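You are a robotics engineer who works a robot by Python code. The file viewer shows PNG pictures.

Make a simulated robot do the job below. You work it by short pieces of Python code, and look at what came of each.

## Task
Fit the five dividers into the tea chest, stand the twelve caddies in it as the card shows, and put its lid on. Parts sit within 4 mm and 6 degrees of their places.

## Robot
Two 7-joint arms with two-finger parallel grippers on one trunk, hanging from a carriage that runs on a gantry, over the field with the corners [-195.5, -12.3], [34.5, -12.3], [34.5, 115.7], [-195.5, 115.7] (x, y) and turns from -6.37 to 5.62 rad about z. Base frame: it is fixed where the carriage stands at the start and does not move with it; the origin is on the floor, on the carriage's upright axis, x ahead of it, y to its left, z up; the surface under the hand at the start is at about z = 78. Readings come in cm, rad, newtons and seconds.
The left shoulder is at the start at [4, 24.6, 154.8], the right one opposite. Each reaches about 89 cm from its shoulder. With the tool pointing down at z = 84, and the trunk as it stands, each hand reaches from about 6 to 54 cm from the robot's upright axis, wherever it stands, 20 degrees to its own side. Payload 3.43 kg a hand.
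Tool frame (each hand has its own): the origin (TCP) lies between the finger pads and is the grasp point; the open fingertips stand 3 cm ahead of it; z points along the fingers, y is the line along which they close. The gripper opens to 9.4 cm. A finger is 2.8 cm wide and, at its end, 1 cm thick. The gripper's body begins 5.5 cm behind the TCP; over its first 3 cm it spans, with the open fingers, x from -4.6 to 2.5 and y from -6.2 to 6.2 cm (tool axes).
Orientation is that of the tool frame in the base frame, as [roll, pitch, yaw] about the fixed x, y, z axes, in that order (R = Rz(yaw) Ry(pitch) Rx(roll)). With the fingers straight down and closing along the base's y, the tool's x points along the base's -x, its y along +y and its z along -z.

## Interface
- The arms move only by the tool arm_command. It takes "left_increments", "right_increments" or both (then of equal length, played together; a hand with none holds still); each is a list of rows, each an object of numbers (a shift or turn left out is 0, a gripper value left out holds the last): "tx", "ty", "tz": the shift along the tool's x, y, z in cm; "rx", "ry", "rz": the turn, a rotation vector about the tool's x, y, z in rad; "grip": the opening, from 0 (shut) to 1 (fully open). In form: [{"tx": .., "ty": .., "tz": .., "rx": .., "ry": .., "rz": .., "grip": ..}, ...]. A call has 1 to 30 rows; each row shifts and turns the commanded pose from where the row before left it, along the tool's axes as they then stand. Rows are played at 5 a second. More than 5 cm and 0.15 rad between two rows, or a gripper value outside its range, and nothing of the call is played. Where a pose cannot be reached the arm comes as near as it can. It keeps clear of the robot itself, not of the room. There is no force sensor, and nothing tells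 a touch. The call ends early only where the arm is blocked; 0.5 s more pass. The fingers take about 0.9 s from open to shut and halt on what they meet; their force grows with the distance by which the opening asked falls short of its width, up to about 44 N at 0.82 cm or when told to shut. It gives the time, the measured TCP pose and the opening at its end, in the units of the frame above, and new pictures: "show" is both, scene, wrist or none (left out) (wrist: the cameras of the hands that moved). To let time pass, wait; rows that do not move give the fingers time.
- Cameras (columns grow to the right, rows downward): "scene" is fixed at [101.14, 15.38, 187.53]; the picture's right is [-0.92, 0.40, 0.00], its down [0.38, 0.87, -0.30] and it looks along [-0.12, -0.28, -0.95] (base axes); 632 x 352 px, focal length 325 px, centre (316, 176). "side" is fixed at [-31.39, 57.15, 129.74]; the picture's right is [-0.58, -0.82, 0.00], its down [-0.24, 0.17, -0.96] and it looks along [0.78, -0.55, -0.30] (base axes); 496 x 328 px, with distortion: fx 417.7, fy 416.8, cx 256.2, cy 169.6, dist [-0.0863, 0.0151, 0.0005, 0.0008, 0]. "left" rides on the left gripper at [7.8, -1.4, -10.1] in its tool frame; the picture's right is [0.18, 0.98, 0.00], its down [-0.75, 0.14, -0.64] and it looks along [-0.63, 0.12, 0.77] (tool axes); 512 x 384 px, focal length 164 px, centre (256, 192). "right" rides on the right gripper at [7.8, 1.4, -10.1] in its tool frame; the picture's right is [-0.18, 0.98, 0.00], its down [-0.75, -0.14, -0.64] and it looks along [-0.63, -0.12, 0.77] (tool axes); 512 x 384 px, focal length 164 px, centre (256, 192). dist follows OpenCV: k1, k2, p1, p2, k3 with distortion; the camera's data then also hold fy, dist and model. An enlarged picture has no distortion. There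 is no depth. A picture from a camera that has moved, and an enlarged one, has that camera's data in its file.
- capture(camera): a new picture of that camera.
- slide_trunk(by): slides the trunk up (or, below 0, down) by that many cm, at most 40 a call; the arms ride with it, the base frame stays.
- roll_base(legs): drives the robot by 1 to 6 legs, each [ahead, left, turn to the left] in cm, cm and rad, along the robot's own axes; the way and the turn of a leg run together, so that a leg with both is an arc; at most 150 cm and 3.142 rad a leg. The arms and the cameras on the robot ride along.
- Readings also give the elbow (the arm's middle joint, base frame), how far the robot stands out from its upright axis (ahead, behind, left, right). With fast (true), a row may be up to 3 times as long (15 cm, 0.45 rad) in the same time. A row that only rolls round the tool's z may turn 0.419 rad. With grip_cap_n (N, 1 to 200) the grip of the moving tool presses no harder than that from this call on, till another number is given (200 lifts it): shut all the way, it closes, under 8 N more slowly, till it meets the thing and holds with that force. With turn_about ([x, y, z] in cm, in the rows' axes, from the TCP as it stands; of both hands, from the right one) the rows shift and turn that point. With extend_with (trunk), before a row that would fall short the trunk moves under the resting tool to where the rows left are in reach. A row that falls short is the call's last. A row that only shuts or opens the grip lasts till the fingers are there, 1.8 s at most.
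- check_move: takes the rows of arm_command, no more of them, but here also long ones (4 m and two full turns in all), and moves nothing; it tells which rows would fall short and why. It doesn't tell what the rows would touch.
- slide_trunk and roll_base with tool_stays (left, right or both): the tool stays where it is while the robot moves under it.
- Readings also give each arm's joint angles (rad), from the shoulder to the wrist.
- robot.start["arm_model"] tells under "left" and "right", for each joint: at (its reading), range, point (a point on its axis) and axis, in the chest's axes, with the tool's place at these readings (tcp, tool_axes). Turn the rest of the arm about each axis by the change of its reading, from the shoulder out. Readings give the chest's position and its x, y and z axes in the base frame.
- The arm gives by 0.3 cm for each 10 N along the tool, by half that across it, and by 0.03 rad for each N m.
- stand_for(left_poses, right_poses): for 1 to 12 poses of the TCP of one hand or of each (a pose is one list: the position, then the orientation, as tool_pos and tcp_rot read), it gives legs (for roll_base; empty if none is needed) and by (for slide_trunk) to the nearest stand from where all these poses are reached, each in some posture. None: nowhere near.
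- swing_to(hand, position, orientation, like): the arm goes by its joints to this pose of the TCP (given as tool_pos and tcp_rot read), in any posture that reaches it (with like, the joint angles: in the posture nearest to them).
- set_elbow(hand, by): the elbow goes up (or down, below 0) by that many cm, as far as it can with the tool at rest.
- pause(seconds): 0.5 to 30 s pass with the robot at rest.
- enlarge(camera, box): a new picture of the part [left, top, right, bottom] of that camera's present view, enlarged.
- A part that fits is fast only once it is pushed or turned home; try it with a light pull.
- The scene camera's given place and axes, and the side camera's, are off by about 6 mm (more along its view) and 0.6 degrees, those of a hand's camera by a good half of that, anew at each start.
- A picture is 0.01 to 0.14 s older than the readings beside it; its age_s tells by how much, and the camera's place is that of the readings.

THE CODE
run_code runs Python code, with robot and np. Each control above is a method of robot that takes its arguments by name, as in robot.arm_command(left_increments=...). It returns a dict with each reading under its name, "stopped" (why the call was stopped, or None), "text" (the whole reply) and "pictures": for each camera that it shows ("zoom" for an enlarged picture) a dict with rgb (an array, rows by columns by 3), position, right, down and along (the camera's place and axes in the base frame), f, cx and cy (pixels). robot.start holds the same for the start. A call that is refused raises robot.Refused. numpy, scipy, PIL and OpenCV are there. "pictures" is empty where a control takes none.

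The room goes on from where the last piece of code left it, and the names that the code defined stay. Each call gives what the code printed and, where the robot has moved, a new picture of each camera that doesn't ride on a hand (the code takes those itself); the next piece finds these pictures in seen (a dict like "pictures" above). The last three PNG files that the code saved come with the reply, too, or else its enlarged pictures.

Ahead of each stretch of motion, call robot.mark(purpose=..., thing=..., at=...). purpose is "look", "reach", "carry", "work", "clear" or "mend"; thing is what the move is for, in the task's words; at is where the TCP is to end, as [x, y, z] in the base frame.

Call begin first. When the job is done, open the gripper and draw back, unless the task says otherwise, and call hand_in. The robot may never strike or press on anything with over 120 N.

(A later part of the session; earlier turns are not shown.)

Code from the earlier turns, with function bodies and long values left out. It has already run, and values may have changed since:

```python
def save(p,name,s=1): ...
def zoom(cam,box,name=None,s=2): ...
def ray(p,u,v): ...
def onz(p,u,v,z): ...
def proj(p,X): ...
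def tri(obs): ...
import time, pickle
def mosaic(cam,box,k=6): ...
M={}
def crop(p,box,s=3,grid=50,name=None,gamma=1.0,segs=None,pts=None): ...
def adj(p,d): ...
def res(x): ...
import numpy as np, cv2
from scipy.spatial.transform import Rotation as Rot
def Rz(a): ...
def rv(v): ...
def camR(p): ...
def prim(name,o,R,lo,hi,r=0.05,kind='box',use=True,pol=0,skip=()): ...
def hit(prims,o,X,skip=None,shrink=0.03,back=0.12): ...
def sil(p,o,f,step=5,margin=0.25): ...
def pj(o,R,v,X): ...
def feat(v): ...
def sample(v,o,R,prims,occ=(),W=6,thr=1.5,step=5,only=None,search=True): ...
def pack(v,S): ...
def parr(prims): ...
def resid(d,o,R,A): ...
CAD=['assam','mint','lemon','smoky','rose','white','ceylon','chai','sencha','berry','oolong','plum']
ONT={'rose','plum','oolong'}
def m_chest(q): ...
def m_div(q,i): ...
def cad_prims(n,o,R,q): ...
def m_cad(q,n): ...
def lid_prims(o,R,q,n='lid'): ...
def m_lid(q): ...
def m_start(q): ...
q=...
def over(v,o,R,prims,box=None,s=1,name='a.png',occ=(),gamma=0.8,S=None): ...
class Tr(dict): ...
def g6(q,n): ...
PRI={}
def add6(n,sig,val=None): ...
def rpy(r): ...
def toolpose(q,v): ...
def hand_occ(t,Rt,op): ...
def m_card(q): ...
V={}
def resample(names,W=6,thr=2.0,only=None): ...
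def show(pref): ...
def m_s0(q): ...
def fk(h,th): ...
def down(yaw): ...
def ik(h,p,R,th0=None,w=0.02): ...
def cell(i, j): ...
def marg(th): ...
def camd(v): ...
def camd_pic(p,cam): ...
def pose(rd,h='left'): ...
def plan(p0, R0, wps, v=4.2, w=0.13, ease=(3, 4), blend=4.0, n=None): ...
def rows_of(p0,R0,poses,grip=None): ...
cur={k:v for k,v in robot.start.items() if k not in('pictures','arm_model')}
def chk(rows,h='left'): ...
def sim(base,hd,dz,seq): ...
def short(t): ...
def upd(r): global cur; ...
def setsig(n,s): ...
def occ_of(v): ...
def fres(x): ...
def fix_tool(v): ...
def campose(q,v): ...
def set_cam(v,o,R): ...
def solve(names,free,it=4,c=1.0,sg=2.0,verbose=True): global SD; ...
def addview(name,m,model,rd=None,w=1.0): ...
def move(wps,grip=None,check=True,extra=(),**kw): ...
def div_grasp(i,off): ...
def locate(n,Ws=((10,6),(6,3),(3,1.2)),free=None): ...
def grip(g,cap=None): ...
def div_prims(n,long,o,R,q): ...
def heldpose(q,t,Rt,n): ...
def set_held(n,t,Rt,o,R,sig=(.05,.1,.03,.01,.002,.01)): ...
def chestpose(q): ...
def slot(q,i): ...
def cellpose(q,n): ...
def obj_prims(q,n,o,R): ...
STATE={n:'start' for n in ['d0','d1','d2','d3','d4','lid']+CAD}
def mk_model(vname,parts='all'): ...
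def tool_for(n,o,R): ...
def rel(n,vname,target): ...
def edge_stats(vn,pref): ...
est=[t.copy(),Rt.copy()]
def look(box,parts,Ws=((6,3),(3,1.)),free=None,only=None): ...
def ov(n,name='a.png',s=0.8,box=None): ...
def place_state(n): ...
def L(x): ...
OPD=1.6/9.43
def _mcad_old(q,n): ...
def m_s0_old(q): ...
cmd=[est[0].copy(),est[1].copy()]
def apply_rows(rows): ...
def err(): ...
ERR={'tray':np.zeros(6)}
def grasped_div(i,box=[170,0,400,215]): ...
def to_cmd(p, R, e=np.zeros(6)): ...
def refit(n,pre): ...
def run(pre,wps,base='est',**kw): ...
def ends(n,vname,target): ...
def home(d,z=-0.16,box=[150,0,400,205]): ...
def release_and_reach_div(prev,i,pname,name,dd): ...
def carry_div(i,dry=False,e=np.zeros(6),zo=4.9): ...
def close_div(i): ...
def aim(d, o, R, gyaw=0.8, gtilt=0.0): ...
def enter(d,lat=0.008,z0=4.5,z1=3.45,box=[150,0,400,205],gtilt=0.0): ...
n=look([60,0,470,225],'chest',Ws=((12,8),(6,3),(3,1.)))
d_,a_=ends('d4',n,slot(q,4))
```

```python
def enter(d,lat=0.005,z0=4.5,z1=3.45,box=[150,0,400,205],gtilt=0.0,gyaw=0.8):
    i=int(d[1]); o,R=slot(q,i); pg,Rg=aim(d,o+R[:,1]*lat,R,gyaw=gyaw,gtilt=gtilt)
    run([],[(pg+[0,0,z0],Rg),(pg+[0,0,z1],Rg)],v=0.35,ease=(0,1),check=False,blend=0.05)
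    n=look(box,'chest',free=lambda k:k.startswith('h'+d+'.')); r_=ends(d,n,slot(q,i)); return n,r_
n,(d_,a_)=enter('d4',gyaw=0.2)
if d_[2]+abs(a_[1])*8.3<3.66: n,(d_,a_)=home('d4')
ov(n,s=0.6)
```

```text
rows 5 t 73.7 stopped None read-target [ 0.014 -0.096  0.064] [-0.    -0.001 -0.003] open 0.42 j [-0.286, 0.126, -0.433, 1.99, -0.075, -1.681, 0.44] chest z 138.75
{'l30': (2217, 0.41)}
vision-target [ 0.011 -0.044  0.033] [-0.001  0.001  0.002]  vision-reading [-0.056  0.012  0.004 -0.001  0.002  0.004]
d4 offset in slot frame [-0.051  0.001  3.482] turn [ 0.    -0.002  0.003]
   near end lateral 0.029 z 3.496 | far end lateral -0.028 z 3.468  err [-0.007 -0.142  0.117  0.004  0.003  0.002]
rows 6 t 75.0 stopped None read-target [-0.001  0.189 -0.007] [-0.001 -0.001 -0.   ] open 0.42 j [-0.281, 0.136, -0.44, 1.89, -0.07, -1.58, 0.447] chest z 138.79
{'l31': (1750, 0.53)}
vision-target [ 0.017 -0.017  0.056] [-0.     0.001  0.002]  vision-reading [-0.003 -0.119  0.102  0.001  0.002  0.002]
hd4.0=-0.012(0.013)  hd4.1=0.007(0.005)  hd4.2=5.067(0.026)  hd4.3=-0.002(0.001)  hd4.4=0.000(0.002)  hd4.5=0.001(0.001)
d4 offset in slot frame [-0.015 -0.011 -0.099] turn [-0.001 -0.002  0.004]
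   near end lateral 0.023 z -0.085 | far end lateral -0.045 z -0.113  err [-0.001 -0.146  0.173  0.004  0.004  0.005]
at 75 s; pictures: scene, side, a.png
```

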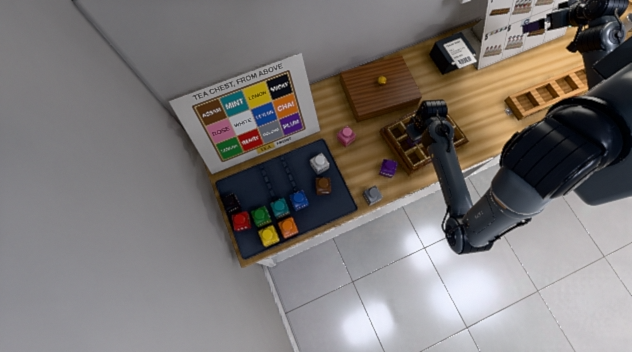

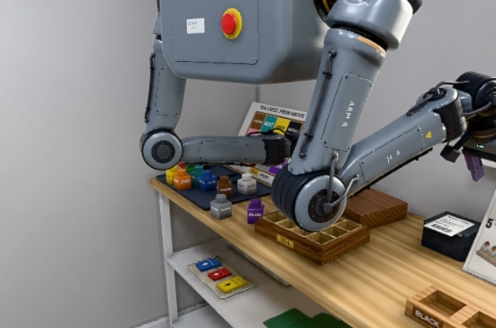

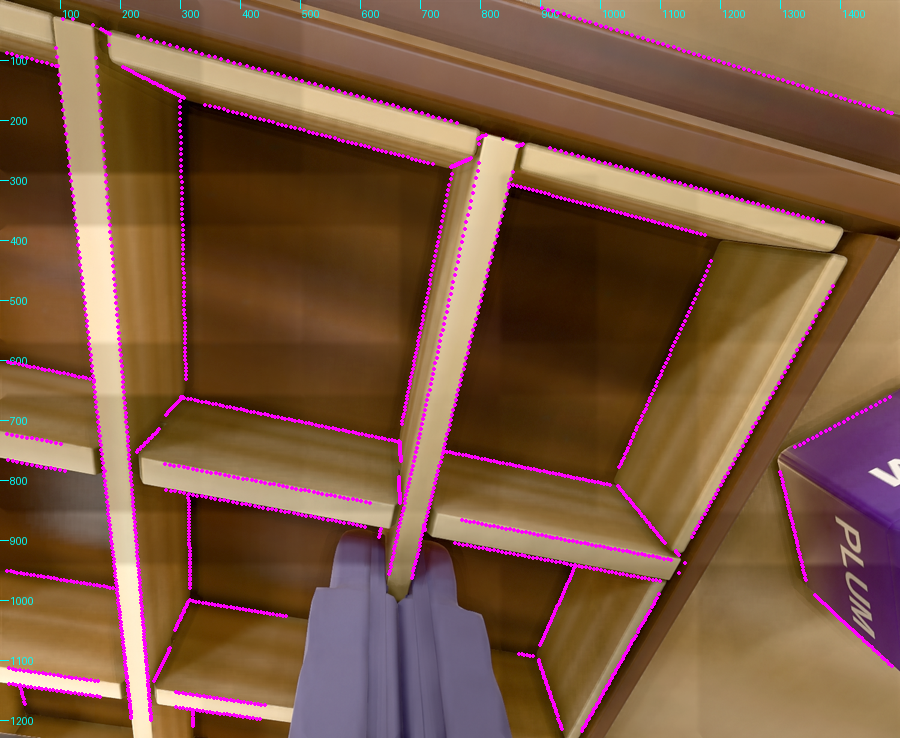

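```python
d4_=d_.copy()
CH=['l6','l8','l12','l15','l18','l21','l24','l26','l29','l31']
for n_ in CH: V[n_]['only']=lambda k:not k.startswith('d')
ALL=['sc0','sd0','l0','r0','l1','l2','l3','sd10']+CH
fixed={'ch.Hl','ch.tl','d.e','d.r'}
def fr(k):
    if k in fixed or k.startswith(('h','id')): return False
    if k.startswith('v'): return k[1:].split('.')[0] in ALL
    return True
t0=time.time()
resample(ALL,3); solve(ALL,fr,it=4,c=1.0); print(time.time()-t0)
for p in['zt','tt','ch.','c.','d.','left','lid','plum.']: show(p)
for n_ in CH: print(n_,g6(q,'v'+n_))
for n_ in CAD: print(n_,round(q[n_+'.x'],2),round(q[n_+'.y'],2),round(np.degrees(q[n_+'.a']),2))
```

```text
{'sc0': (3820, 0.27), 'sd0': (2699, 0.23), 'l0': (863, 0.14), 'r0': (1113, 0.13), 'l1': (3667, 0.17), 'l2': (3494, 0.16), 'l3': (1612, 0.22), 'sd10': (78, 0.35), 'l6': (1559, 0.12), 'l8': (1373, 0.1), 'l12': (1214, 0.09), 'l15': (679, 0.1), 'l18': (1556, 0.12), 'l21': (821, 0.08), 'l24': (1357, 0.13), 'l26': (583, 0.07), 'l29': (1354, 0.18), 'l31': (671, 0.12)}
23.055504322052002
zt=78.036(0.093)
tt=0.444(0.017)
ch.x=45.339(0.019)  ch.y=-14.810(0.019)  ch.a=0.087(0.001)  ch.Ao=12.522(0.009)  ch.Bo=9.776(0.007)  ch.Ho=3.250(0.013)  ch.Aw=11.035(0.007)  ch.Bw=8.290(0.006)  ch.Hl=5.000(0.000)  ch.tn=0.299(0.001)  ch.Hn=4.763(0.012)  ch.Hf=0.876(0.013)  ch.p=5.493(0.004)  ch.w=0.600(0.005)  ch.tl=0.600(0.000)  ch.rn=0.078(0.005)
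c.a=2.392(0.004)  c.rc=1.589(0.004)  c.hb=4.625(0.014)  c.hc=6.719(0.024)  c.r=0.184(0.017)  c.r2=0.201(0.040)
d.t=0.497(0.002)  d.h=4.125(0.010)  d.wn=0.594(0.008)  d.Ll=22.019(0.018)  d.Ls=16.535(0.014)  d.r=0.030(0.000)  d.e=0.010(0.000)
left.0=-0.460(0.022)  left.1=-0.046(0.012)  left.2=0.187(0.091)  left.3=-0.001(0.000)  left.4=0.002(0.001)  left.5=-0.001(0.000)
lid.x=51.081(0.025)  lid.y=-38.865(0.025)  lid.a=-0.095(0.001)  lid.A=12.517(0.011)  lid.B=9.789(0.009)  lid.H=5.209(0.018)  lid.rk=1.503(0.011)  lid.Hk=8.245(0.031)  lid.Hk0=6.882(0.033)  lid.r=0.409(0.066)
plum.x=63.212(0.021)  plum.y=-8.996(0.019)  plum.a=-0.700(0.003)
l6 [ 0.049 -0.001 -0.009  0.001  0.001  0.   ]
l8 [-0.006 -0.052  0.02   0.001 -0.001  0.001]
l12 [ 0.006  0.022 -0.013  0.     0.001 -0.   ]
l15 [-0.015 -0.011 -0.047 -0.001 -0.001 -0.001]
l18 [0.021 0.059 0.012 0.001 0.    0.001]
l21 [-0.047 -0.01   0.035  0.     0.001 -0.   ]
l24 [ 0.032 -0.059 -0.013 -0.001  0.    -0.   ]
l26 [-0.055 -0.024  0.002 -0.001  0.001  0.001]
l29 [-0.028  0.1    0.002 -0.     0.001  0.001]
l31 [ 0.058 -0.051  0.05   0.001  0.     0.001]
assam 86.61 -12.13 -20.89
mint 102.87 -10.8 0.08
lemon 109.68 -3.78 -0.34
smoky 117.42 -19.08 4.74
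rose 71.35 -25.84 17.69
white 84.42 -20.01 8.75
ceylon 96.08 -10.81 -0.16
chai 102.87 -3.81 -0.33
sencha 109.68 -10.79 0.13
berry 116.19 -11.87 -8.51
oolong 72.59 -2.44 3.47
plum 63.21 -9.0 -40.11
at 75 s; pictures: none, as the robot has not moved
```

```python
FLOOR=-0.085
def cellpose(q,n):
    k=CAD.index(n); o,R=chestpose(q); p=q['ch.p']; return o+R@np.array([(1.5-k%4)*p,(k//4-1)*p,q['ch.Hf']+FLOOR]),R
def div_in(d):
    STATE[d]='in'; add6('i'+d,[.03,.04,.02,.01,.001,.003]); q['i%s.2'%d]=FLOOR; PRI['i%s.2'%d]=(FLOOR,.02)
for d in('d0','d1','d2','d3'): div_in(d)
V['l31']['only']=None; V['l29']['only']=None
for W in(5,3):
    resample(['l29','l31'],W); solve(['l29','l31'],lambda k:k.startswith(('vl29.','vl31.','id0','id1','id2','id3','hd4')),it=3,c=1.0)
for d in('d0','d1','d2','d3'): show('i'+d)
est[0],est[1]=toolpose(q,V['l31']); d4_,a4_=ends('d4','l31',slot(q,4))
cmd[1]=rv([0.003,0.0017,-0.0014])@cmd[1]; cmd[0]=cmd[0]+[0.03,-0.01,0.08]; print(err())
GZ=8.05; OPC=4.5/9.43
def cad_z(n): return q['zt']+(0 if n in ONT else q['tt'])
def yaws(n,place,near):
    yp=q['ch.a']+np.radians(place); y=yp+(q[n+'.a']-q['ch.a']); y+=np.round((np.radians(near)-y)/(np.pi/2))*np.pi/2; return y,yp
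def test_seq(n,place,near,zc=94.7):
    y,yp=yaws(n,place,near); g=np.array([q[n+'.x'],q[n+'.y'],cad_z(n)+GZ]); c=cellpose(q,n)[0]+[0,0,GZ]
    ps=[(np.r_[cmd[0][:2],90.8],cmd[1]),(np.r_[g[:2],90.8],down(y)),(g,down(y)),(np.r_[g[:2],zc],down(y)),(np.r_[c[:2],zc],down(yp)),(c,down(yp)),(np.r_[c[:2],91],down(yp))]
    return round(np.degrees(y)),short(chk(rows_of(cmd[0],cmd[1],ps)))
print(test_seq('plum',90,140),test_seq('plum',180,140))
for n_,near in[('oolong',180),('rose',190),('white',190),('assam',160),('ceylon',180),('mint',180),('chai',180),('lemon',180),('sencha',180),('berry',170),('smoky',180)]:
    print(n_,test_seq(n_,180,near),test_seq(n_,90,near))
```

```text
{'l29': (3199, 0.21), 'l31': (1902, 0.35)}
{'l29': (3158, 0.2), 'l31': (1898, 0.35)}
id0.0=-0.001(0.028)  id0.1=0.071(0.009)  id0.2=-0.103(0.016)  id0.3=0.021(0.001)  id0.4=0.000(0.001)  id0.5=-0.001(0.001)
id1.0=0.003(0.006)  id1.1=0.029(0.004)  id1.2=-0.124(0.013)  id1.3=0.008(0.001)  id1.4=-0.000(0.001)  id1.5=-0.003(0.000)
id2.0=0.000(0.030)  id2.1=-0.023(0.027)  id2.2=-0.092(0.019)  id2.3=-0.002(0.006)  id2.4=-0.000(0.001)  id2.5=-0.000(0.001)
id3.0=-0.001(0.007)  id3.1=0.037(0.004)  id3.2=-0.089(0.014)  id3.3=0.008(0.001)  id3.4=0.000(0.001)  id3.5=0.004(0.000)
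d4 offset in slot frame [-0.01  -0.013 -0.138] turn [-0.001 -0.002  0.004]
   near end lateral 0.016 z -0.123 | far end lateral -0.043 z -0.153  err [ 0.049 -0.082  0.145  0.004  0.002  0.003]
[ 0.019 -0.072  0.065  0.001  0.001  0.005]
(140, 'ok') (140, 'ok')
oolong (183, 'ok') (183, 'ok')
rose (198, 'ok') (198, 'ok')
white (189, 'ok') (189, 'ok')
assam (159, 'ok') (159, 'ok')
ceylon (180, 'ok') (180, 'ok')
mint (180, 'ok') (180, 'ok')
chai (180, 'ok') (180, ('5, 6, 7 ', "robot's body", '46.5'))
lemon (180, 'ok') (180, ('5, 6, 7 ', "robot's body", '61.2'))
sencha (180, 'ok') (180, ('5, 6, 7 ', "robot's body", '42.4'))
berry (171, 'ok') (171, ('5, 6, 7 ', "robot's body", '53.4'))
smoky (185, ('2, 3, 4 ', 'is stretched', '2.5')) (185, ('2, 3, 4 ', 'is stretched', '2.5'))
at 75 s; pictures: scene, side
```

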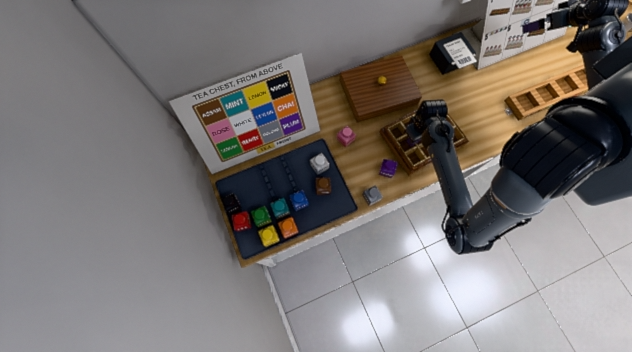

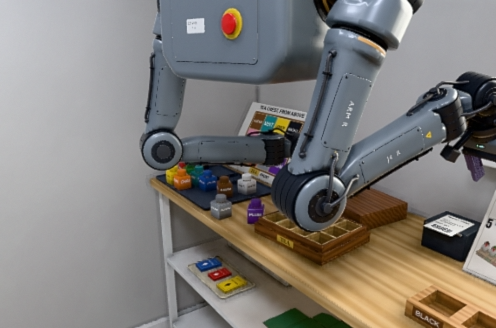

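```python
PLAN={}
def reach_cad(n,place=180,near=180,pre_grip=None,hover=2.6,zt_=90.8,e=np.zeros(3),dry=False):
    y,yp=yaws(n,place,near); PLAN[n]=(place,near); g=np.array([q[n+'.x'],q[n+'.y'],cad_z(n)+GZ]); hv=g+[0,0,hover]-e
    if not dry: robot.mark(purpose='reach',thing=n+' caddy',at=L(g))
    d=hv[:2]-cmd[0][:2]; Ld=np.linalg.norm(d)
    wps=[(np.r_[cmd[0][:2],zt_],cmd[1]),(np.r_[hv[:2]-d/Ld*min(3,Ld*.3),zt_],down(y)),(hv,down(y))]
    run([],wps,base='cmd',blend=[3.0,2.5],ease=(2,4),w=0.145,grip={2:pre_grip} if pre_grip else None,dry=dry)
def look_pick(n,box=[150,0,400,215]):
    nm=look(box,'all' if n in ONT else 'tray',Ws=((14,10),(10,6),(6,3)))
    old=np.array([q[n+'.'+k] for k in 'xya'])
    for W,c in((6,3),(3,1.)):
        resample([nm],W); solve([nm],lambda k:k.startswith(('v'+nm+'.',n+'.')),it=3,c=c,verbose=W==3)
    est[0],est[1]=toolpose(q,V[nm]); new=np.array([q[n+'.'+k] for k in 'xya'])
    m=np.isin(V[nm]['d']['i'],[s_['i'] for s_ in V[nm]['S'] if s_['name'].startswith(n)])
    print(n,'moved by',new-old,'sd',[round(SD[n+'.'+k],3) for k in 'xya'],'samples',m.sum(),'med',np.median(np.abs(V[nm]['r'][m])).round(2),'hand-caddy',est[0][:2]-new[:2],'err',err()); return nm
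robot.mark(purpose='clear',thing='third short divider',at=L(est[0]))
grip(OPD); div_in('d4'); q['id4.1']=0.01; q['id4.3']=0.007; q['id4.5']=0.003
reach_cad('plum',90,140,pre_grip=OPC,zt_=90.3)
n=look_pick('plum'); ov(n,s=0.7)
```

```text
t 75.8 open 1.6 None
rows 11 t 78.3 stopped None read-target [-0.002 -0.064 -0.106] [-0.002  0.003  0.003] open 4.51 j [-0.506, 0.056, -0.073, 2.162, 0.208, -1.655, 0.583] chest z 138.78
{'l32': (922, 0.46)}
vision-target [ 0.03  -0.108 -0.018] [-0.004  0.007  0.003]  vision-reading [ 0.031  0.002  0.052 -0.001  0.004 -0.   ]
{'l32': (917, 0.37)}
plum moved by [-0.037  0.002 -0.015] sd [np.float64(0.006), np.float64(0.005), np.float64(0.003)] samples 266 med 0.57 hand-caddy [ 0.057 -0.107] err [ 0.021 -0.106 -0.032 -0.004  0.005  0.004]
at 78 s; pictures: scene, side, a.png
```

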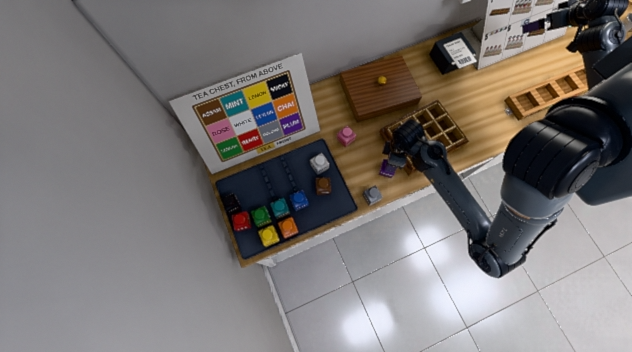

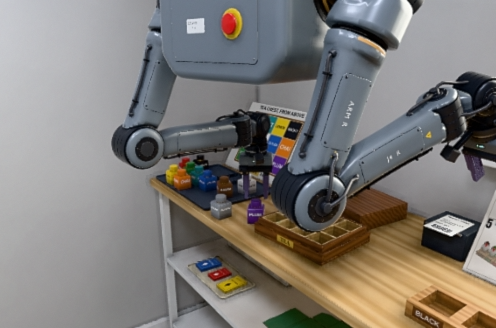

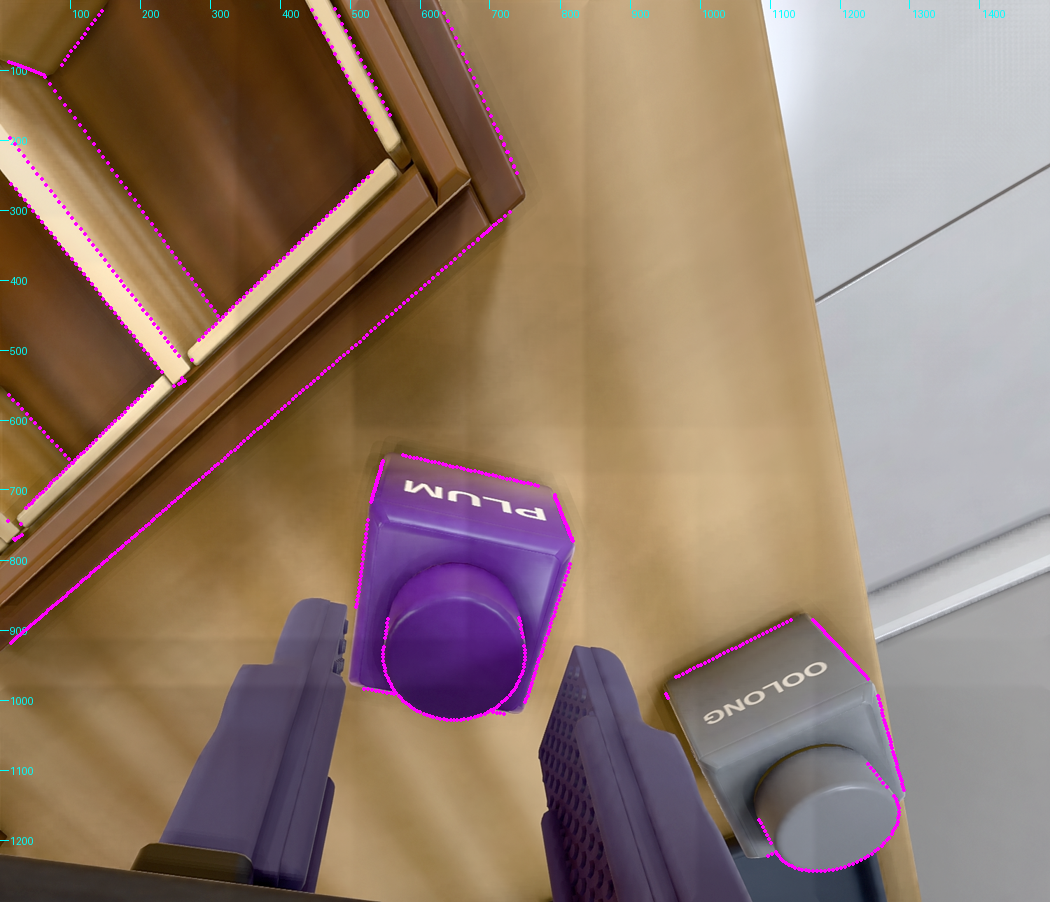

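```python
edge_stats(n,('plum','oolong'))
crop(M[n],[470,620,860,1060],3,name='a.png',gamma=0.7)
crop(M['l27'],[680,540,1350,1140],2,name='b.png',gamma=0.7)
crop(M['sd0'],[355,545,505,720],6,name='c.png',gamma=0.8);
```

```text
oolong.b {(1, 0, 1): (3, 1.96), (-1, 0, -1): (31, -0.17), (-1, 1, 0): (30, 0.14), (-1, -1, 0): (3, 0.94), (0, 1, 1): (31, 0.07)}
  oolong.cap {(1, 0, 1): (1, 0.88), (0, 0, 1): (46, 0.69), (0, 0, 0): (14, 0.83)}
  plum.b {(1, 0, 1): (13, -2.1), (0, -1, 1): (22, -0.51), (-1, 0, -1): (39, 0.81), (-1, 1, 0): (37, -0.58), (-1, -1, 0): (37, -0.18), (0, 1, 1): (39, -0.43)}
  plum.cap {(1, 0, 1): (1, 0.63), (0, 0, 1): (66, 0.2), (0, 0, 0): (12, 0.75)}
at 78 s; pictures: a.png, b.png, c.png
```

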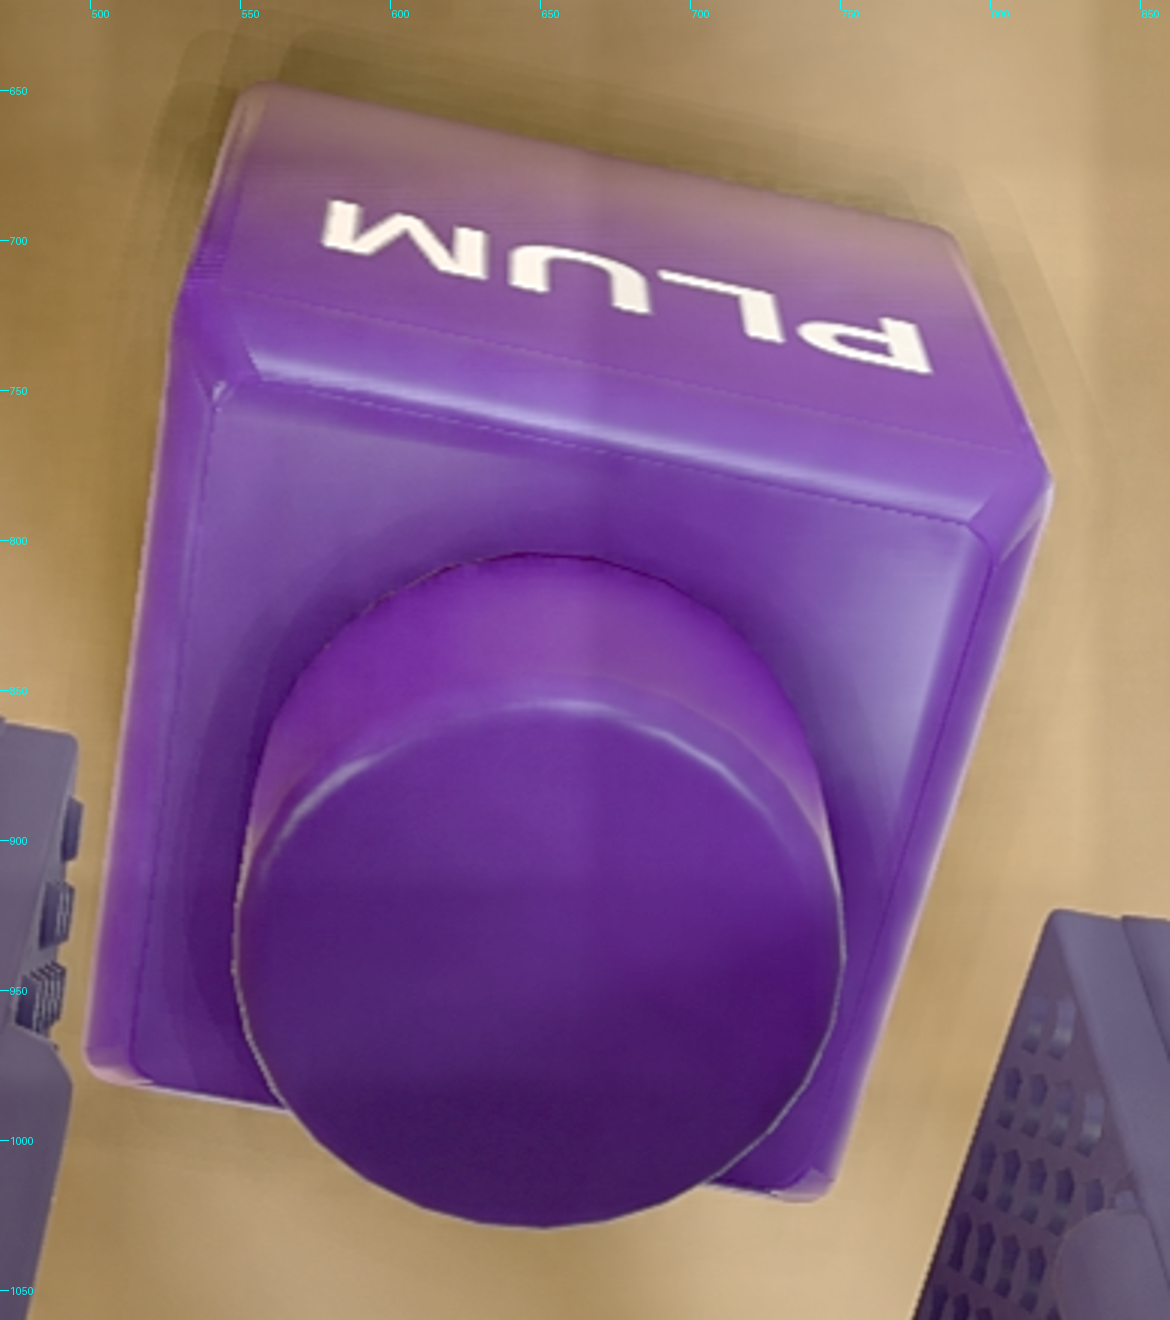

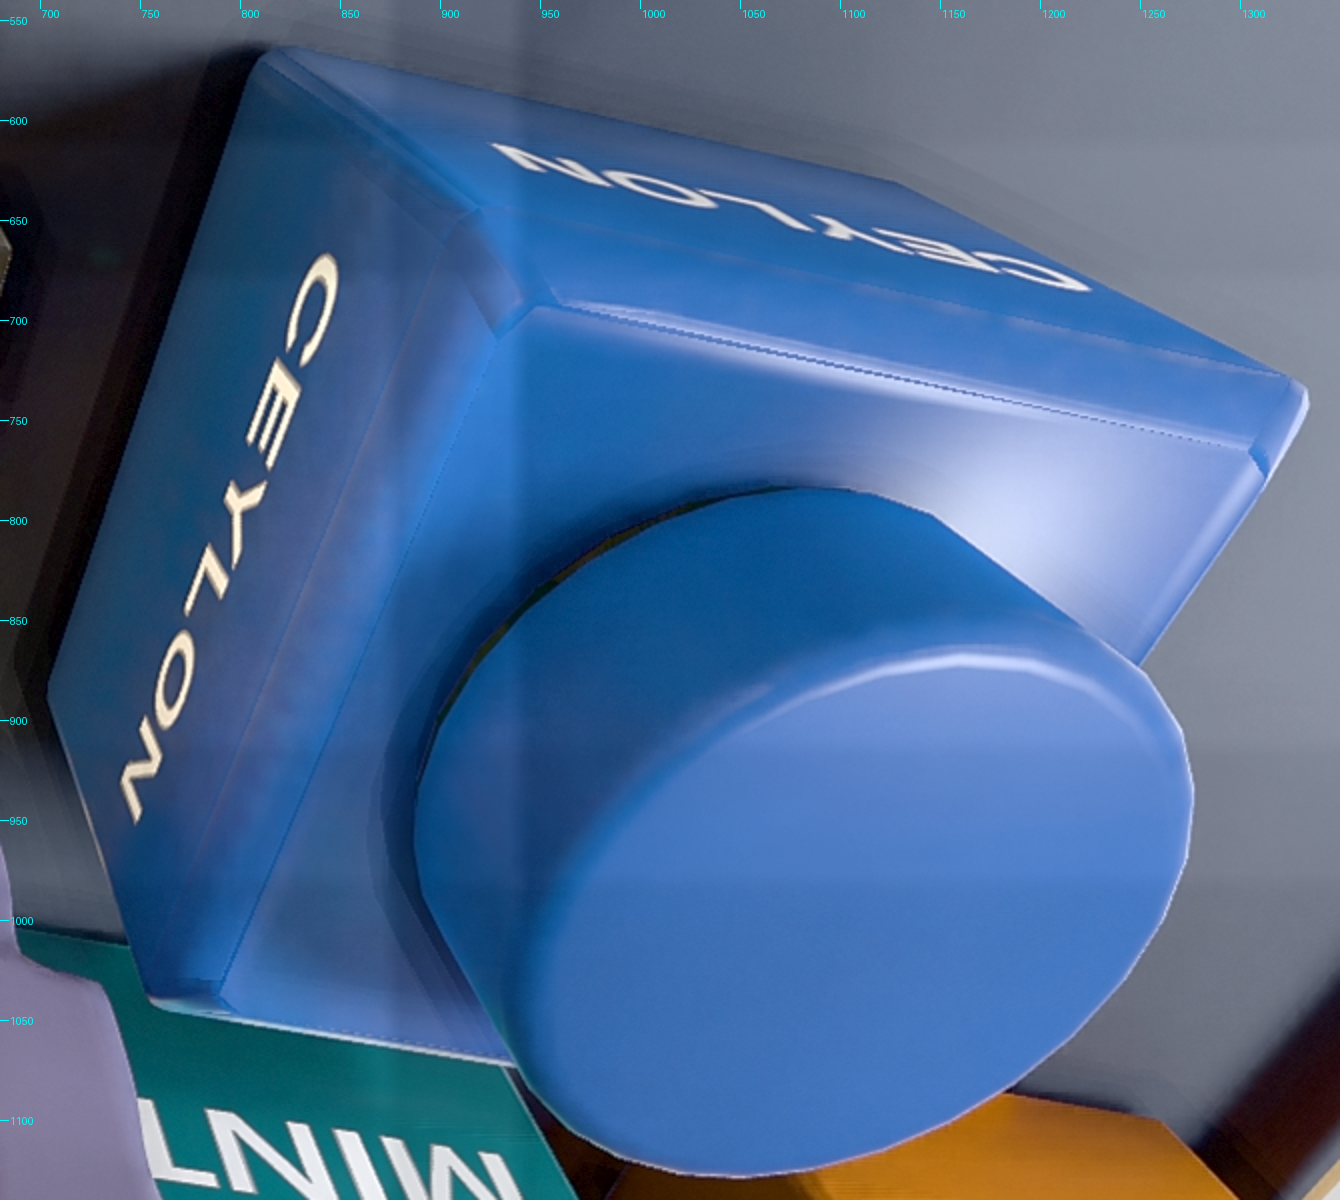

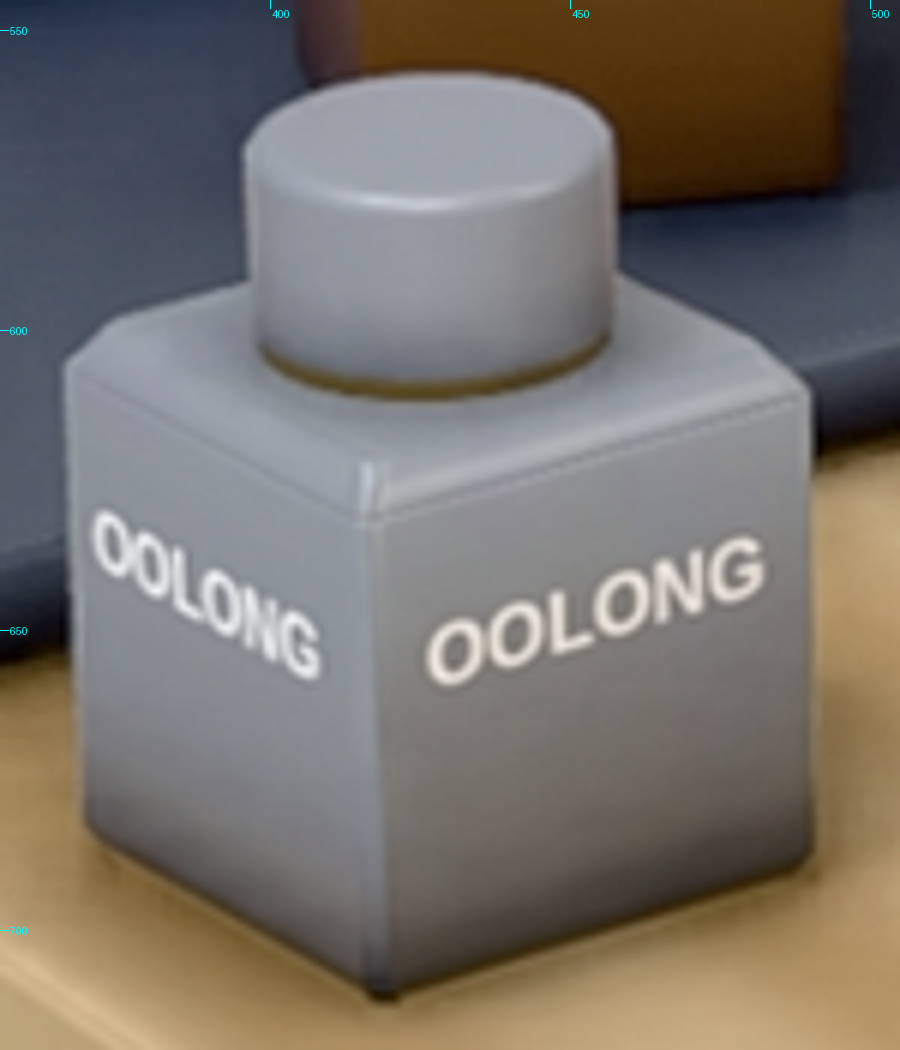

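```python
def cad_prims(n,o,R,q):
    a=q['c.a'];rc=q['c.rc'];b=q['c.a2']
    return [prim(n+'.b',o,R,[-a,-a,0],[a,a,q['c.hb']],r=q['c.r']),
            prim(n+'.s',o,R,[-b,-b,q['c.hb']-.4],[b,b,q['c.hs']],r=0.1,skip=((2,-1),)),
            prim(n+'.cap',o,R,[-rc,-rc,q['c.hs']],[rc,rc,q['c.hc']],r=q['c.r2'],kind='cyl',skip=((2,-1),))]
q.update({'c.a2':2.08,'c.hb':4.5,'c.hs':4.85,'c.r':0.14})
CV=['sc0','sd0','l0','l1','l2','l27','l29','l32']
for n_ in('l27','l29','l32'): V[n_]['only']=lambda k:not k.startswith('d')
def fr(k): return k.startswith(('c.','tt')) or k.split('.')[0] in CAD+['plum0'] or (k.startswith('v') and k[1:].split('.')[0] in CV)
for W,c in((4,2),(3,1.)):
    resample(CV,W); solve(CV,fr,it=3,c=c)
show('c.'); show('tt'); show('plum.'); edge_stats('l32',('plum','oolong')); edge_stats('l27',('ceylon',))
est[0],est[1]=toolpose(q,V['l32']); print(est[0],err())
```

```text
{'sc0': (4078, 0.31), 'sd0': (2767, 0.26), 'l0': (844, 0.14), 'l1': (3758, 0.19), 'l2': (3523, 0.18), 'l27': (434, 0.26), 'l29': (1384, 0.19), 'l32': (771, 0.31)}
{'sc0': (3959, 0.3), 'sd0': (2722, 0.25), 'l0': (840, 0.14), 'l1': (3723, 0.18), 'l2': (3508, 0.17), 'l27': (459, 0.25), 'l29': (1373, 0.18), 'l32': (763, 0.31)}
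c.a=2.397(0.003)  c.rc=1.591(0.003)  c.hb=4.597(0.009)  c.hc=6.723(0.019)  c.r=0.210(0.014)  c.r2=0.189(0.033)  c.a2=2.107(0.007)  c.hs=4.882(0.011)
tt=0.441(0.005)
plum.x=63.185(0.006)  plum.y=-8.985(0.004)  plum.a=-0.708(0.002)
  oolong.b {(-1, -1, 0): (3, 0.9), (-1, 1, 0): (29, 0.04), (-1, 0, -1): (31, 0.08), (0, 1, 1): (31, 0.37)}
  oolong.s {(1, 0, 1): (2, 0.24), (0, 1, 1): (7, 0.72)}
  oolong.cap {(1, 0, 1): (1, 0.68), (0, 0, 1): (47, 0.45), (0, 0, 0): (12, 0.81)}
  plum.b {(1, 0, 1): (11, -1.52), (0, -1, 1): (22, -0.55), (-1, 0, -1): (38, 0.76), (-1, 1, 0): (36, -0.38), (-1, -1, 0): (36, -0.72), (0, 1, 1): (38, -0.56)}
  plum.s {(1, 0, 1): (7, 1.87), (-1, -1, 0): (1, -3.44), (0, -1, 1): (3, 0.21), (0, 1, 1): (8, -0.94)}
  plum.cap {(1, 0, 1): (1, 0.09), (0, 0, 1): (66, -0.04), (0, 0, 0): (10, 0.89)}
  ceylon.b {(0, -1, -1): (48, 0.15), (1, 0, 1): (27, -0.27), (-1, 0, -1): (48, 0.33), (-1, 1, 0): (45, -0.18), (1, -1, 0): (32, -0.64)}
  ceylon.s {(1, -1, 0): (1, 0.51), (1, 0, 1): (21, 1.94), (-1, 1, 0): (2, -1.28), (0, 1, 1): (10, 0.08)}
  ceylon.cap {(1, 0, 1): (1, 0.51), (0, 0, 1): (69, 0.18), (0, 0, 0): (14, -0.27)}
[63.225 -9.093 88.663] [ 0.013 -0.097 -0.023 -0.005  0.004  0.003]
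at 78 s; pictures: none, as the robot has not moved
```

```python
for n_ in('l27','l29','l32'): V[n_]['only']=None
def take(n,box=[190,60,350,215]):
    place,near=PLAN[n]; y,yp=yaws(n,place,near); g=np.array([q[n+'.x'],q[n+'.y'],cad_z(n)+GZ])
    a=Rot.from_matrix(down(y)@est[1].T).as_rotvec(); Rt=rv(a*[0,0,1 if abs(a[2])>0.015 else 0])@est[1]
    c=g-[0,0,2.2]; pg=c-Rt[:,2]*2.2   # the cap, not the TCP, is to be between the pads
    run([],[(pg+[0,0,1.3],Rt),(pg,Rt)],v=1.3,ease=(0,1),check=False,blend=0.3,post=[{'grip':0}])
    assert 2.75<cur['left_opening']<3.3,cur['left_opening']
    e0=[est[0].copy(),est[1].copy()]
    k=int(np.round((np.arctan2(e0[1][1,0],e0[1][0,0])-q[n+'.a'])/(np.pi/2)))
    o=np.array([q[n+'.x'],q[n+'.y'],cad_z(n)]); R=Rz(q[n+'.a']+k*np.pi/2)
    STATE[n]='held'; set_held(n,e0[0],e0[1],o,R,sig=(.1,.1,.06,.008,.008,.03)); exp_=g6(q,'h'+n)
    nm=look(box,'all' if n in ONT else 'tray',Ws=((10,6),(6,3),(3,1.)),free=lambda k:k.startswith('h'+n+'.'))
    print('expected',exp_); show('h'+n); return nm
n=take('plum'); ov(n,s=1)
```

```text
rows 4 t 80.3 stopped None read-target [ 0.036  0.035 -0.056] [ 0.002 -0.003 -0.002] open 3.07 j [-0.508, 0.035, -0.065, 2.091, 0.206, -1.581, 0.565] chest z 138.78
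{'l33': (375, 0.11)}
vision-target [-0.035  0.013 -0.022] [ 0.003 -0.002 -0.001]  vision-reading [-0.082  0.03   0.053  0.    -0.     0.   ]
expected [-0.001  0.036  8.05  -0.006 -0.     0.011]
hplum.0=-0.027(0.007)  hplum.1=0.031(0.012)  hplum.2=8.051(0.020)  hplum.3=-0.004(0.003)  hplum.4=0.007(0.003)  hplum.5=0.013(0.004)
at 80 s; pictures: scene, side, a.png
```

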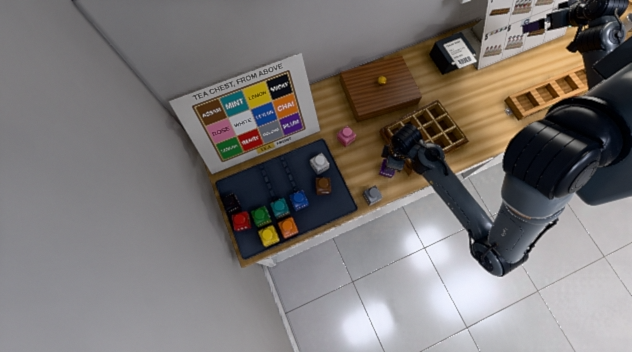

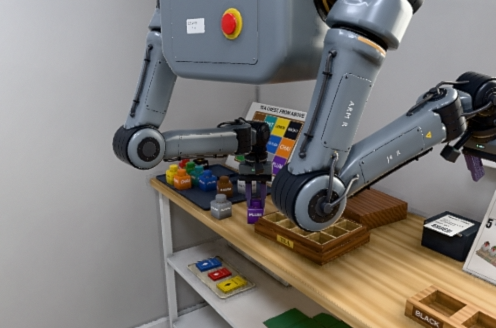

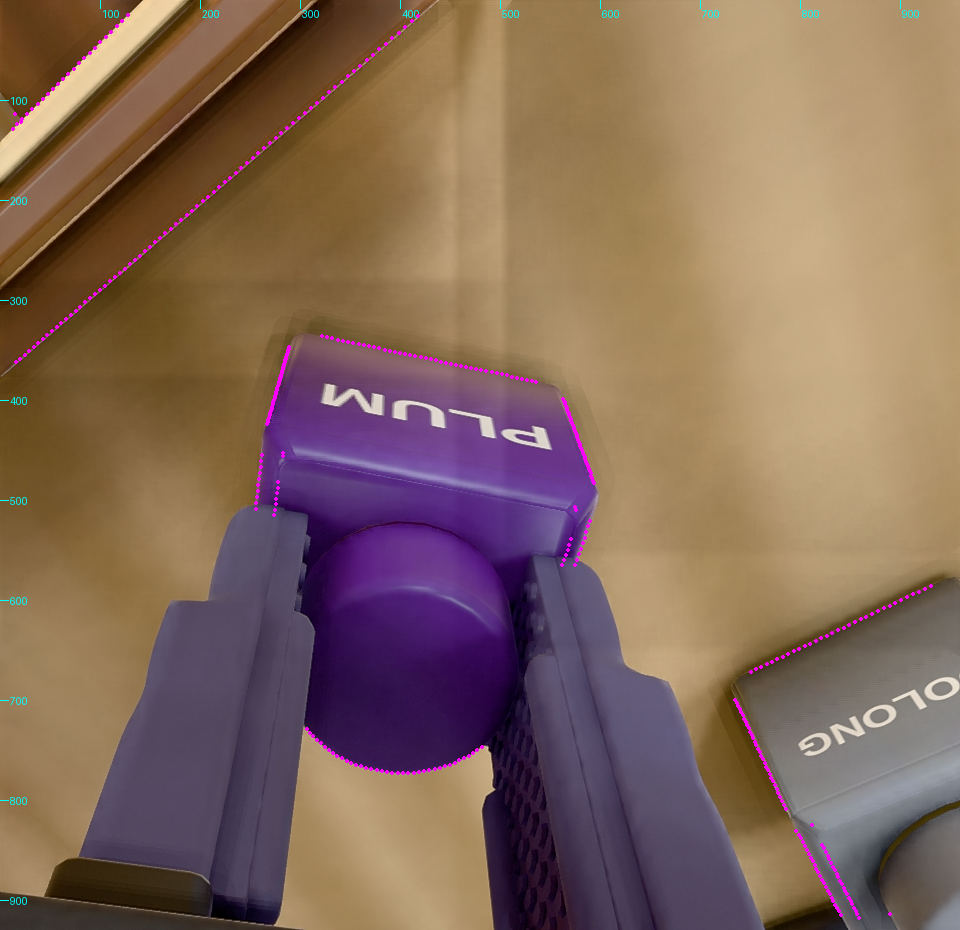

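```python
def cell_target(n):
    o,R=cellpose(q,n); return o,R@Rz(np.radians(PLAN[n][0]))
def carry_cad(n,zb=86.7,zo=4.65,e=np.zeros(3),dry=False,via=None,lift=True):
    o,R=cell_target(n); pg,Rg=tool_for(n,o,R); hv=pg+[0,0,zo]-e; zc=zb+q['h%s.2'%n]
    if not dry: robot.mark(purpose='carry',thing=n+' caddy',at=L(pg))
    wps=([(np.r_[cmd[0][:2],zc],cmd[1])] if lift else [])+([(np.r_[via,zc],Rg)] if via is not None else [])+[(np.r_[hv[:2],zc],Rg),(hv,Rg)]
    run([],wps,base='cmd',blend=([2.5] if lift else [])+([8] if via is not None else [])+[1.5],ease=(3,5),w=0.145,dry=dry)
def look_place(n,box=[120,0,420,215],Ws=((10,6),(6,3),(3,1.))):
    nm=look(box,'chest',Ws=Ws[:-1],free=lambda k:k.startswith('h'+n+'.'))
    resample([nm],3); solve([nm],lambda k:k.startswith(('v'+nm+'.','h'+n+'.')) or (k.startswith('i') and k[1:].split('.')[0] in STATE),it=3,c=1.0); est[0],est[1]=toolpose(q,V[nm])
    show('h'+n); r_=rel(n,nm,cell_target(n)); print('err',err()); return nm,r_
carry_cad('plum',zb=84.8)
n,(d_,a_)=look_place('plum'); ov(n,s=0.7)
```

```text
rows 12 t 83.2 stopped None read-target [ 0.034 -0.033 -0.108] [-0.001  0.001 -0.001] open 3.07 j [-0.138, 0.141, -0.902, 2.002, -0.113, -1.801, 0.946] chest z 138.78
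{'l34': (1430, 0.48)}
vision-target [ 0.085 -0.071  0.001] [-0.002  0.002 -0.001]  vision-reading [ 0.034  0.002  0.088 -0.     0.002 -0.001]
{'l34': (1373, 0.2)}
hplum.0=-0.009(0.006)  hplum.1=0.026(0.011)  hplum.2=8.011(0.020)  hplum.3=-0.003(0.003)  hplum.4=0.007(0.003)  hplum.5=0.013(0.004)
plum offset in slot frame [-0.091 -0.048  4.634] turn [ 0.001  0.002 -0.001]
err [ 0.06  -0.087 -0.056 -0.002 -0.    -0.001]
at 83 s; pictures: scene, side, a.png
```

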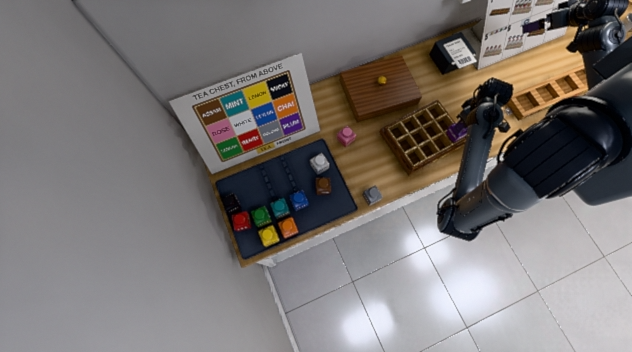

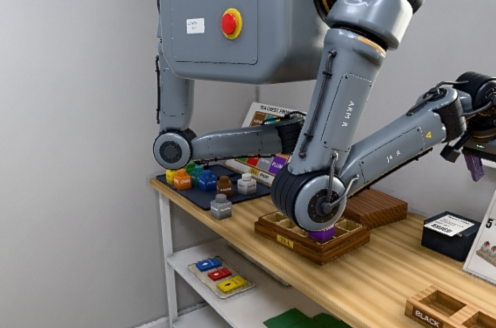

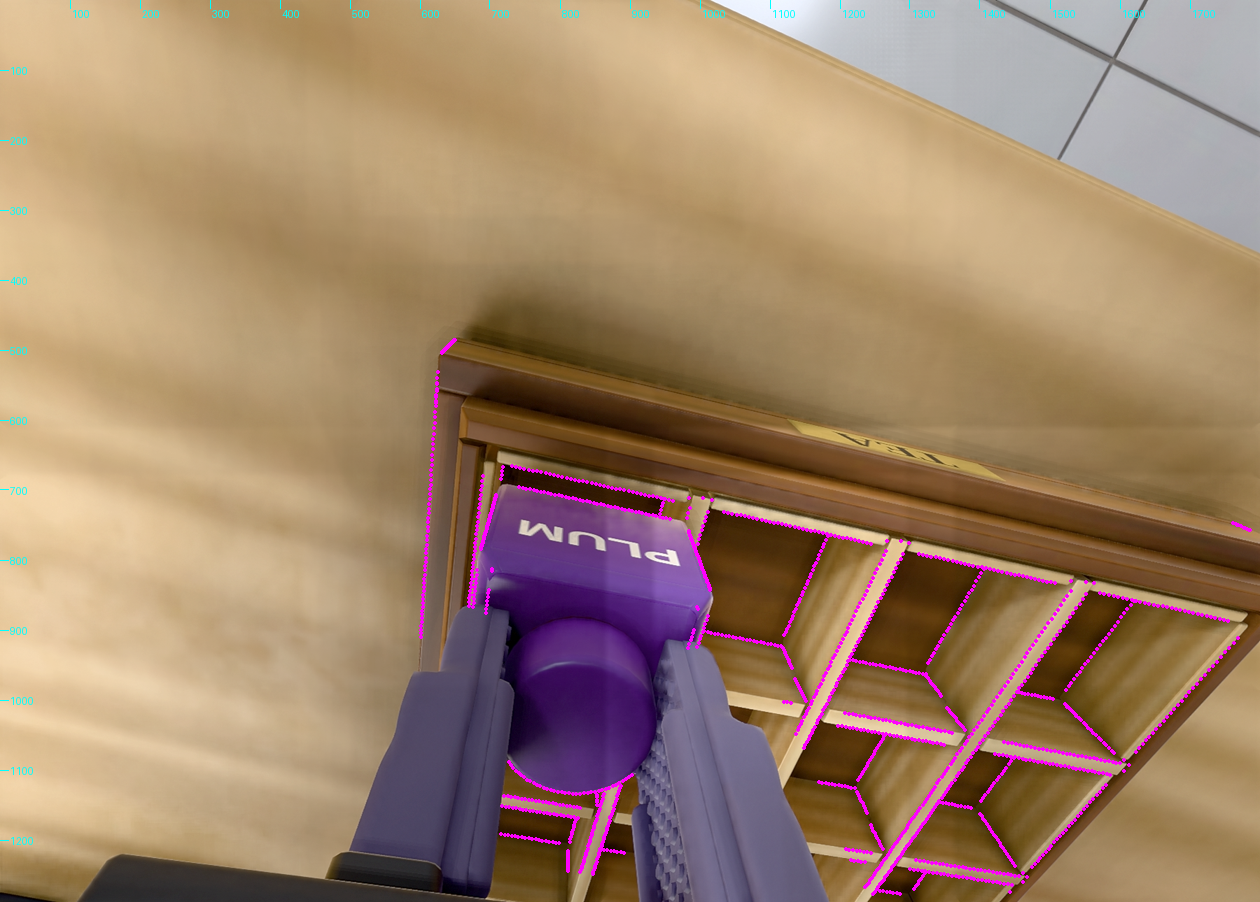

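```python
def insert_cad(n,two=True,box=[150,40,400,215]):
    o,R=cell_target(n); _,Rg=tool_for(n,o,R); a=Rot.from_matrix(Rg@est[1].T).as_rotvec()
    gt=0.7 if np.hypot(a[0],a[1])>0.008 else 0; gy=1 if abs(a[2])>0.008 else 0
    pg,Rg=aim(n,o,R,gyaw=gy,gtilt=gt); z0=est[0][2]-pg[2]
    if two:
        run([],[(pg+[0,0,z0-0.25],Rg),(pg+[0,0,3.3],Rg)],v=0.35,ease=(0,0),check=False,blend=0.05)
        nm,(d,a)=look_place(n,box,Ws=((6,3),(3,1.)))
        if d[2]>3.55: print('NOT IN'); return nm,(d,a)
        pg,Rg=aim(n,o,R,gyaw=0,gtilt=0)
        run([],[(pg+[0,0,-0.06],Rg)],v=1.2,ease=(1,2),check=False)
    else:
        zs=[z0-0.25,z0-0.6,z0-1.1,z0-1.9]; zs+=[zs[-1]*0.58,zs[-1]*0.22,0.08,-0.06]
        rows=rows_of(est[0],est[1],[(pg+[0,0,z],Rg) for z in zs]); r=upd(robot.arm_command(left_increments=rows)); apply_rows(rows); est[0],est[1]=pg+[0,0,zs[-1]],Rg
        print('t',r['t'],r['stopped'],'read-target',pose(cur)[0]-est[0],cur['left_opening'])
        if r['stopped']: print(r['text']); raise RuntimeError('stopped')
    return look_place(n,box,Ws=((6,3),(3,1.)))
n,(d_,a_)=insert_cad('plum'); ov(n,s=0.7)
```

```text
rows 4 t 84.2 stopped None read-target [-0.12   0.067  0.013] [ 0.001 -0.    -0.   ] open 3.07 j [-0.134, 0.148, -0.908, 1.97, -0.112, -1.765, 0.953] chest z 138.78
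{'l35': (1234, 0.28)}
vision-target [-0.051 -0.056  0.053] [ 0.001 -0.     0.002]  vision-reading [-0.005 -0.076  0.029  0.001  0.002  0.001]
{'l35': (1294, 0.26)}
hplum.0=-0.016(0.007)  hplum.1=0.022(0.012)  hplum.2=8.023(0.024)  hplum.3=-0.004(0.003)  hplum.4=0.008(0.004)  hplum.5=0.018(0.005)
plum offset in slot frame [-0.051  0.059  3.33 ] turn [-0.     0.    -0.004]
err [ 0.004 -0.145 -0.014 -0.001 -0.001  0.001]
rows 5 t 85.4 stopped None read-target [-0.008 -0.033  0.3  ] [ 0.001 -0.001 -0.002] open 3.07 j [-0.134, 0.159, -0.909, 1.89, -0.11, -1.677, 0.955] chest z 138.8
{'l36': (374, 0.48)}
vision-target [ 0.014 -0.01   0.214] [ 0.     0.001 -0.   ]  vision-reading [ 0.014 -0.017 -0.032 -0.001  0.002  0.001]
{'l36': (826, 0.39)}
hplum.0=-0.036(0.033)  hplum.1=0.040(0.035)  hplum.2=8.003(0.027)  hplum.3=-0.008(0.006)  hplum.4=0.001(0.007)  hplum.5=0.013(0.010)
plum offset in slot frame [-0.027 -0.025  0.212] turn [-0.004  0.005  0.001]
err [ 0.022 -0.172  0.238  0.001 -0.     0.001]
at 85 s; pictures: scene, side, a.png
```

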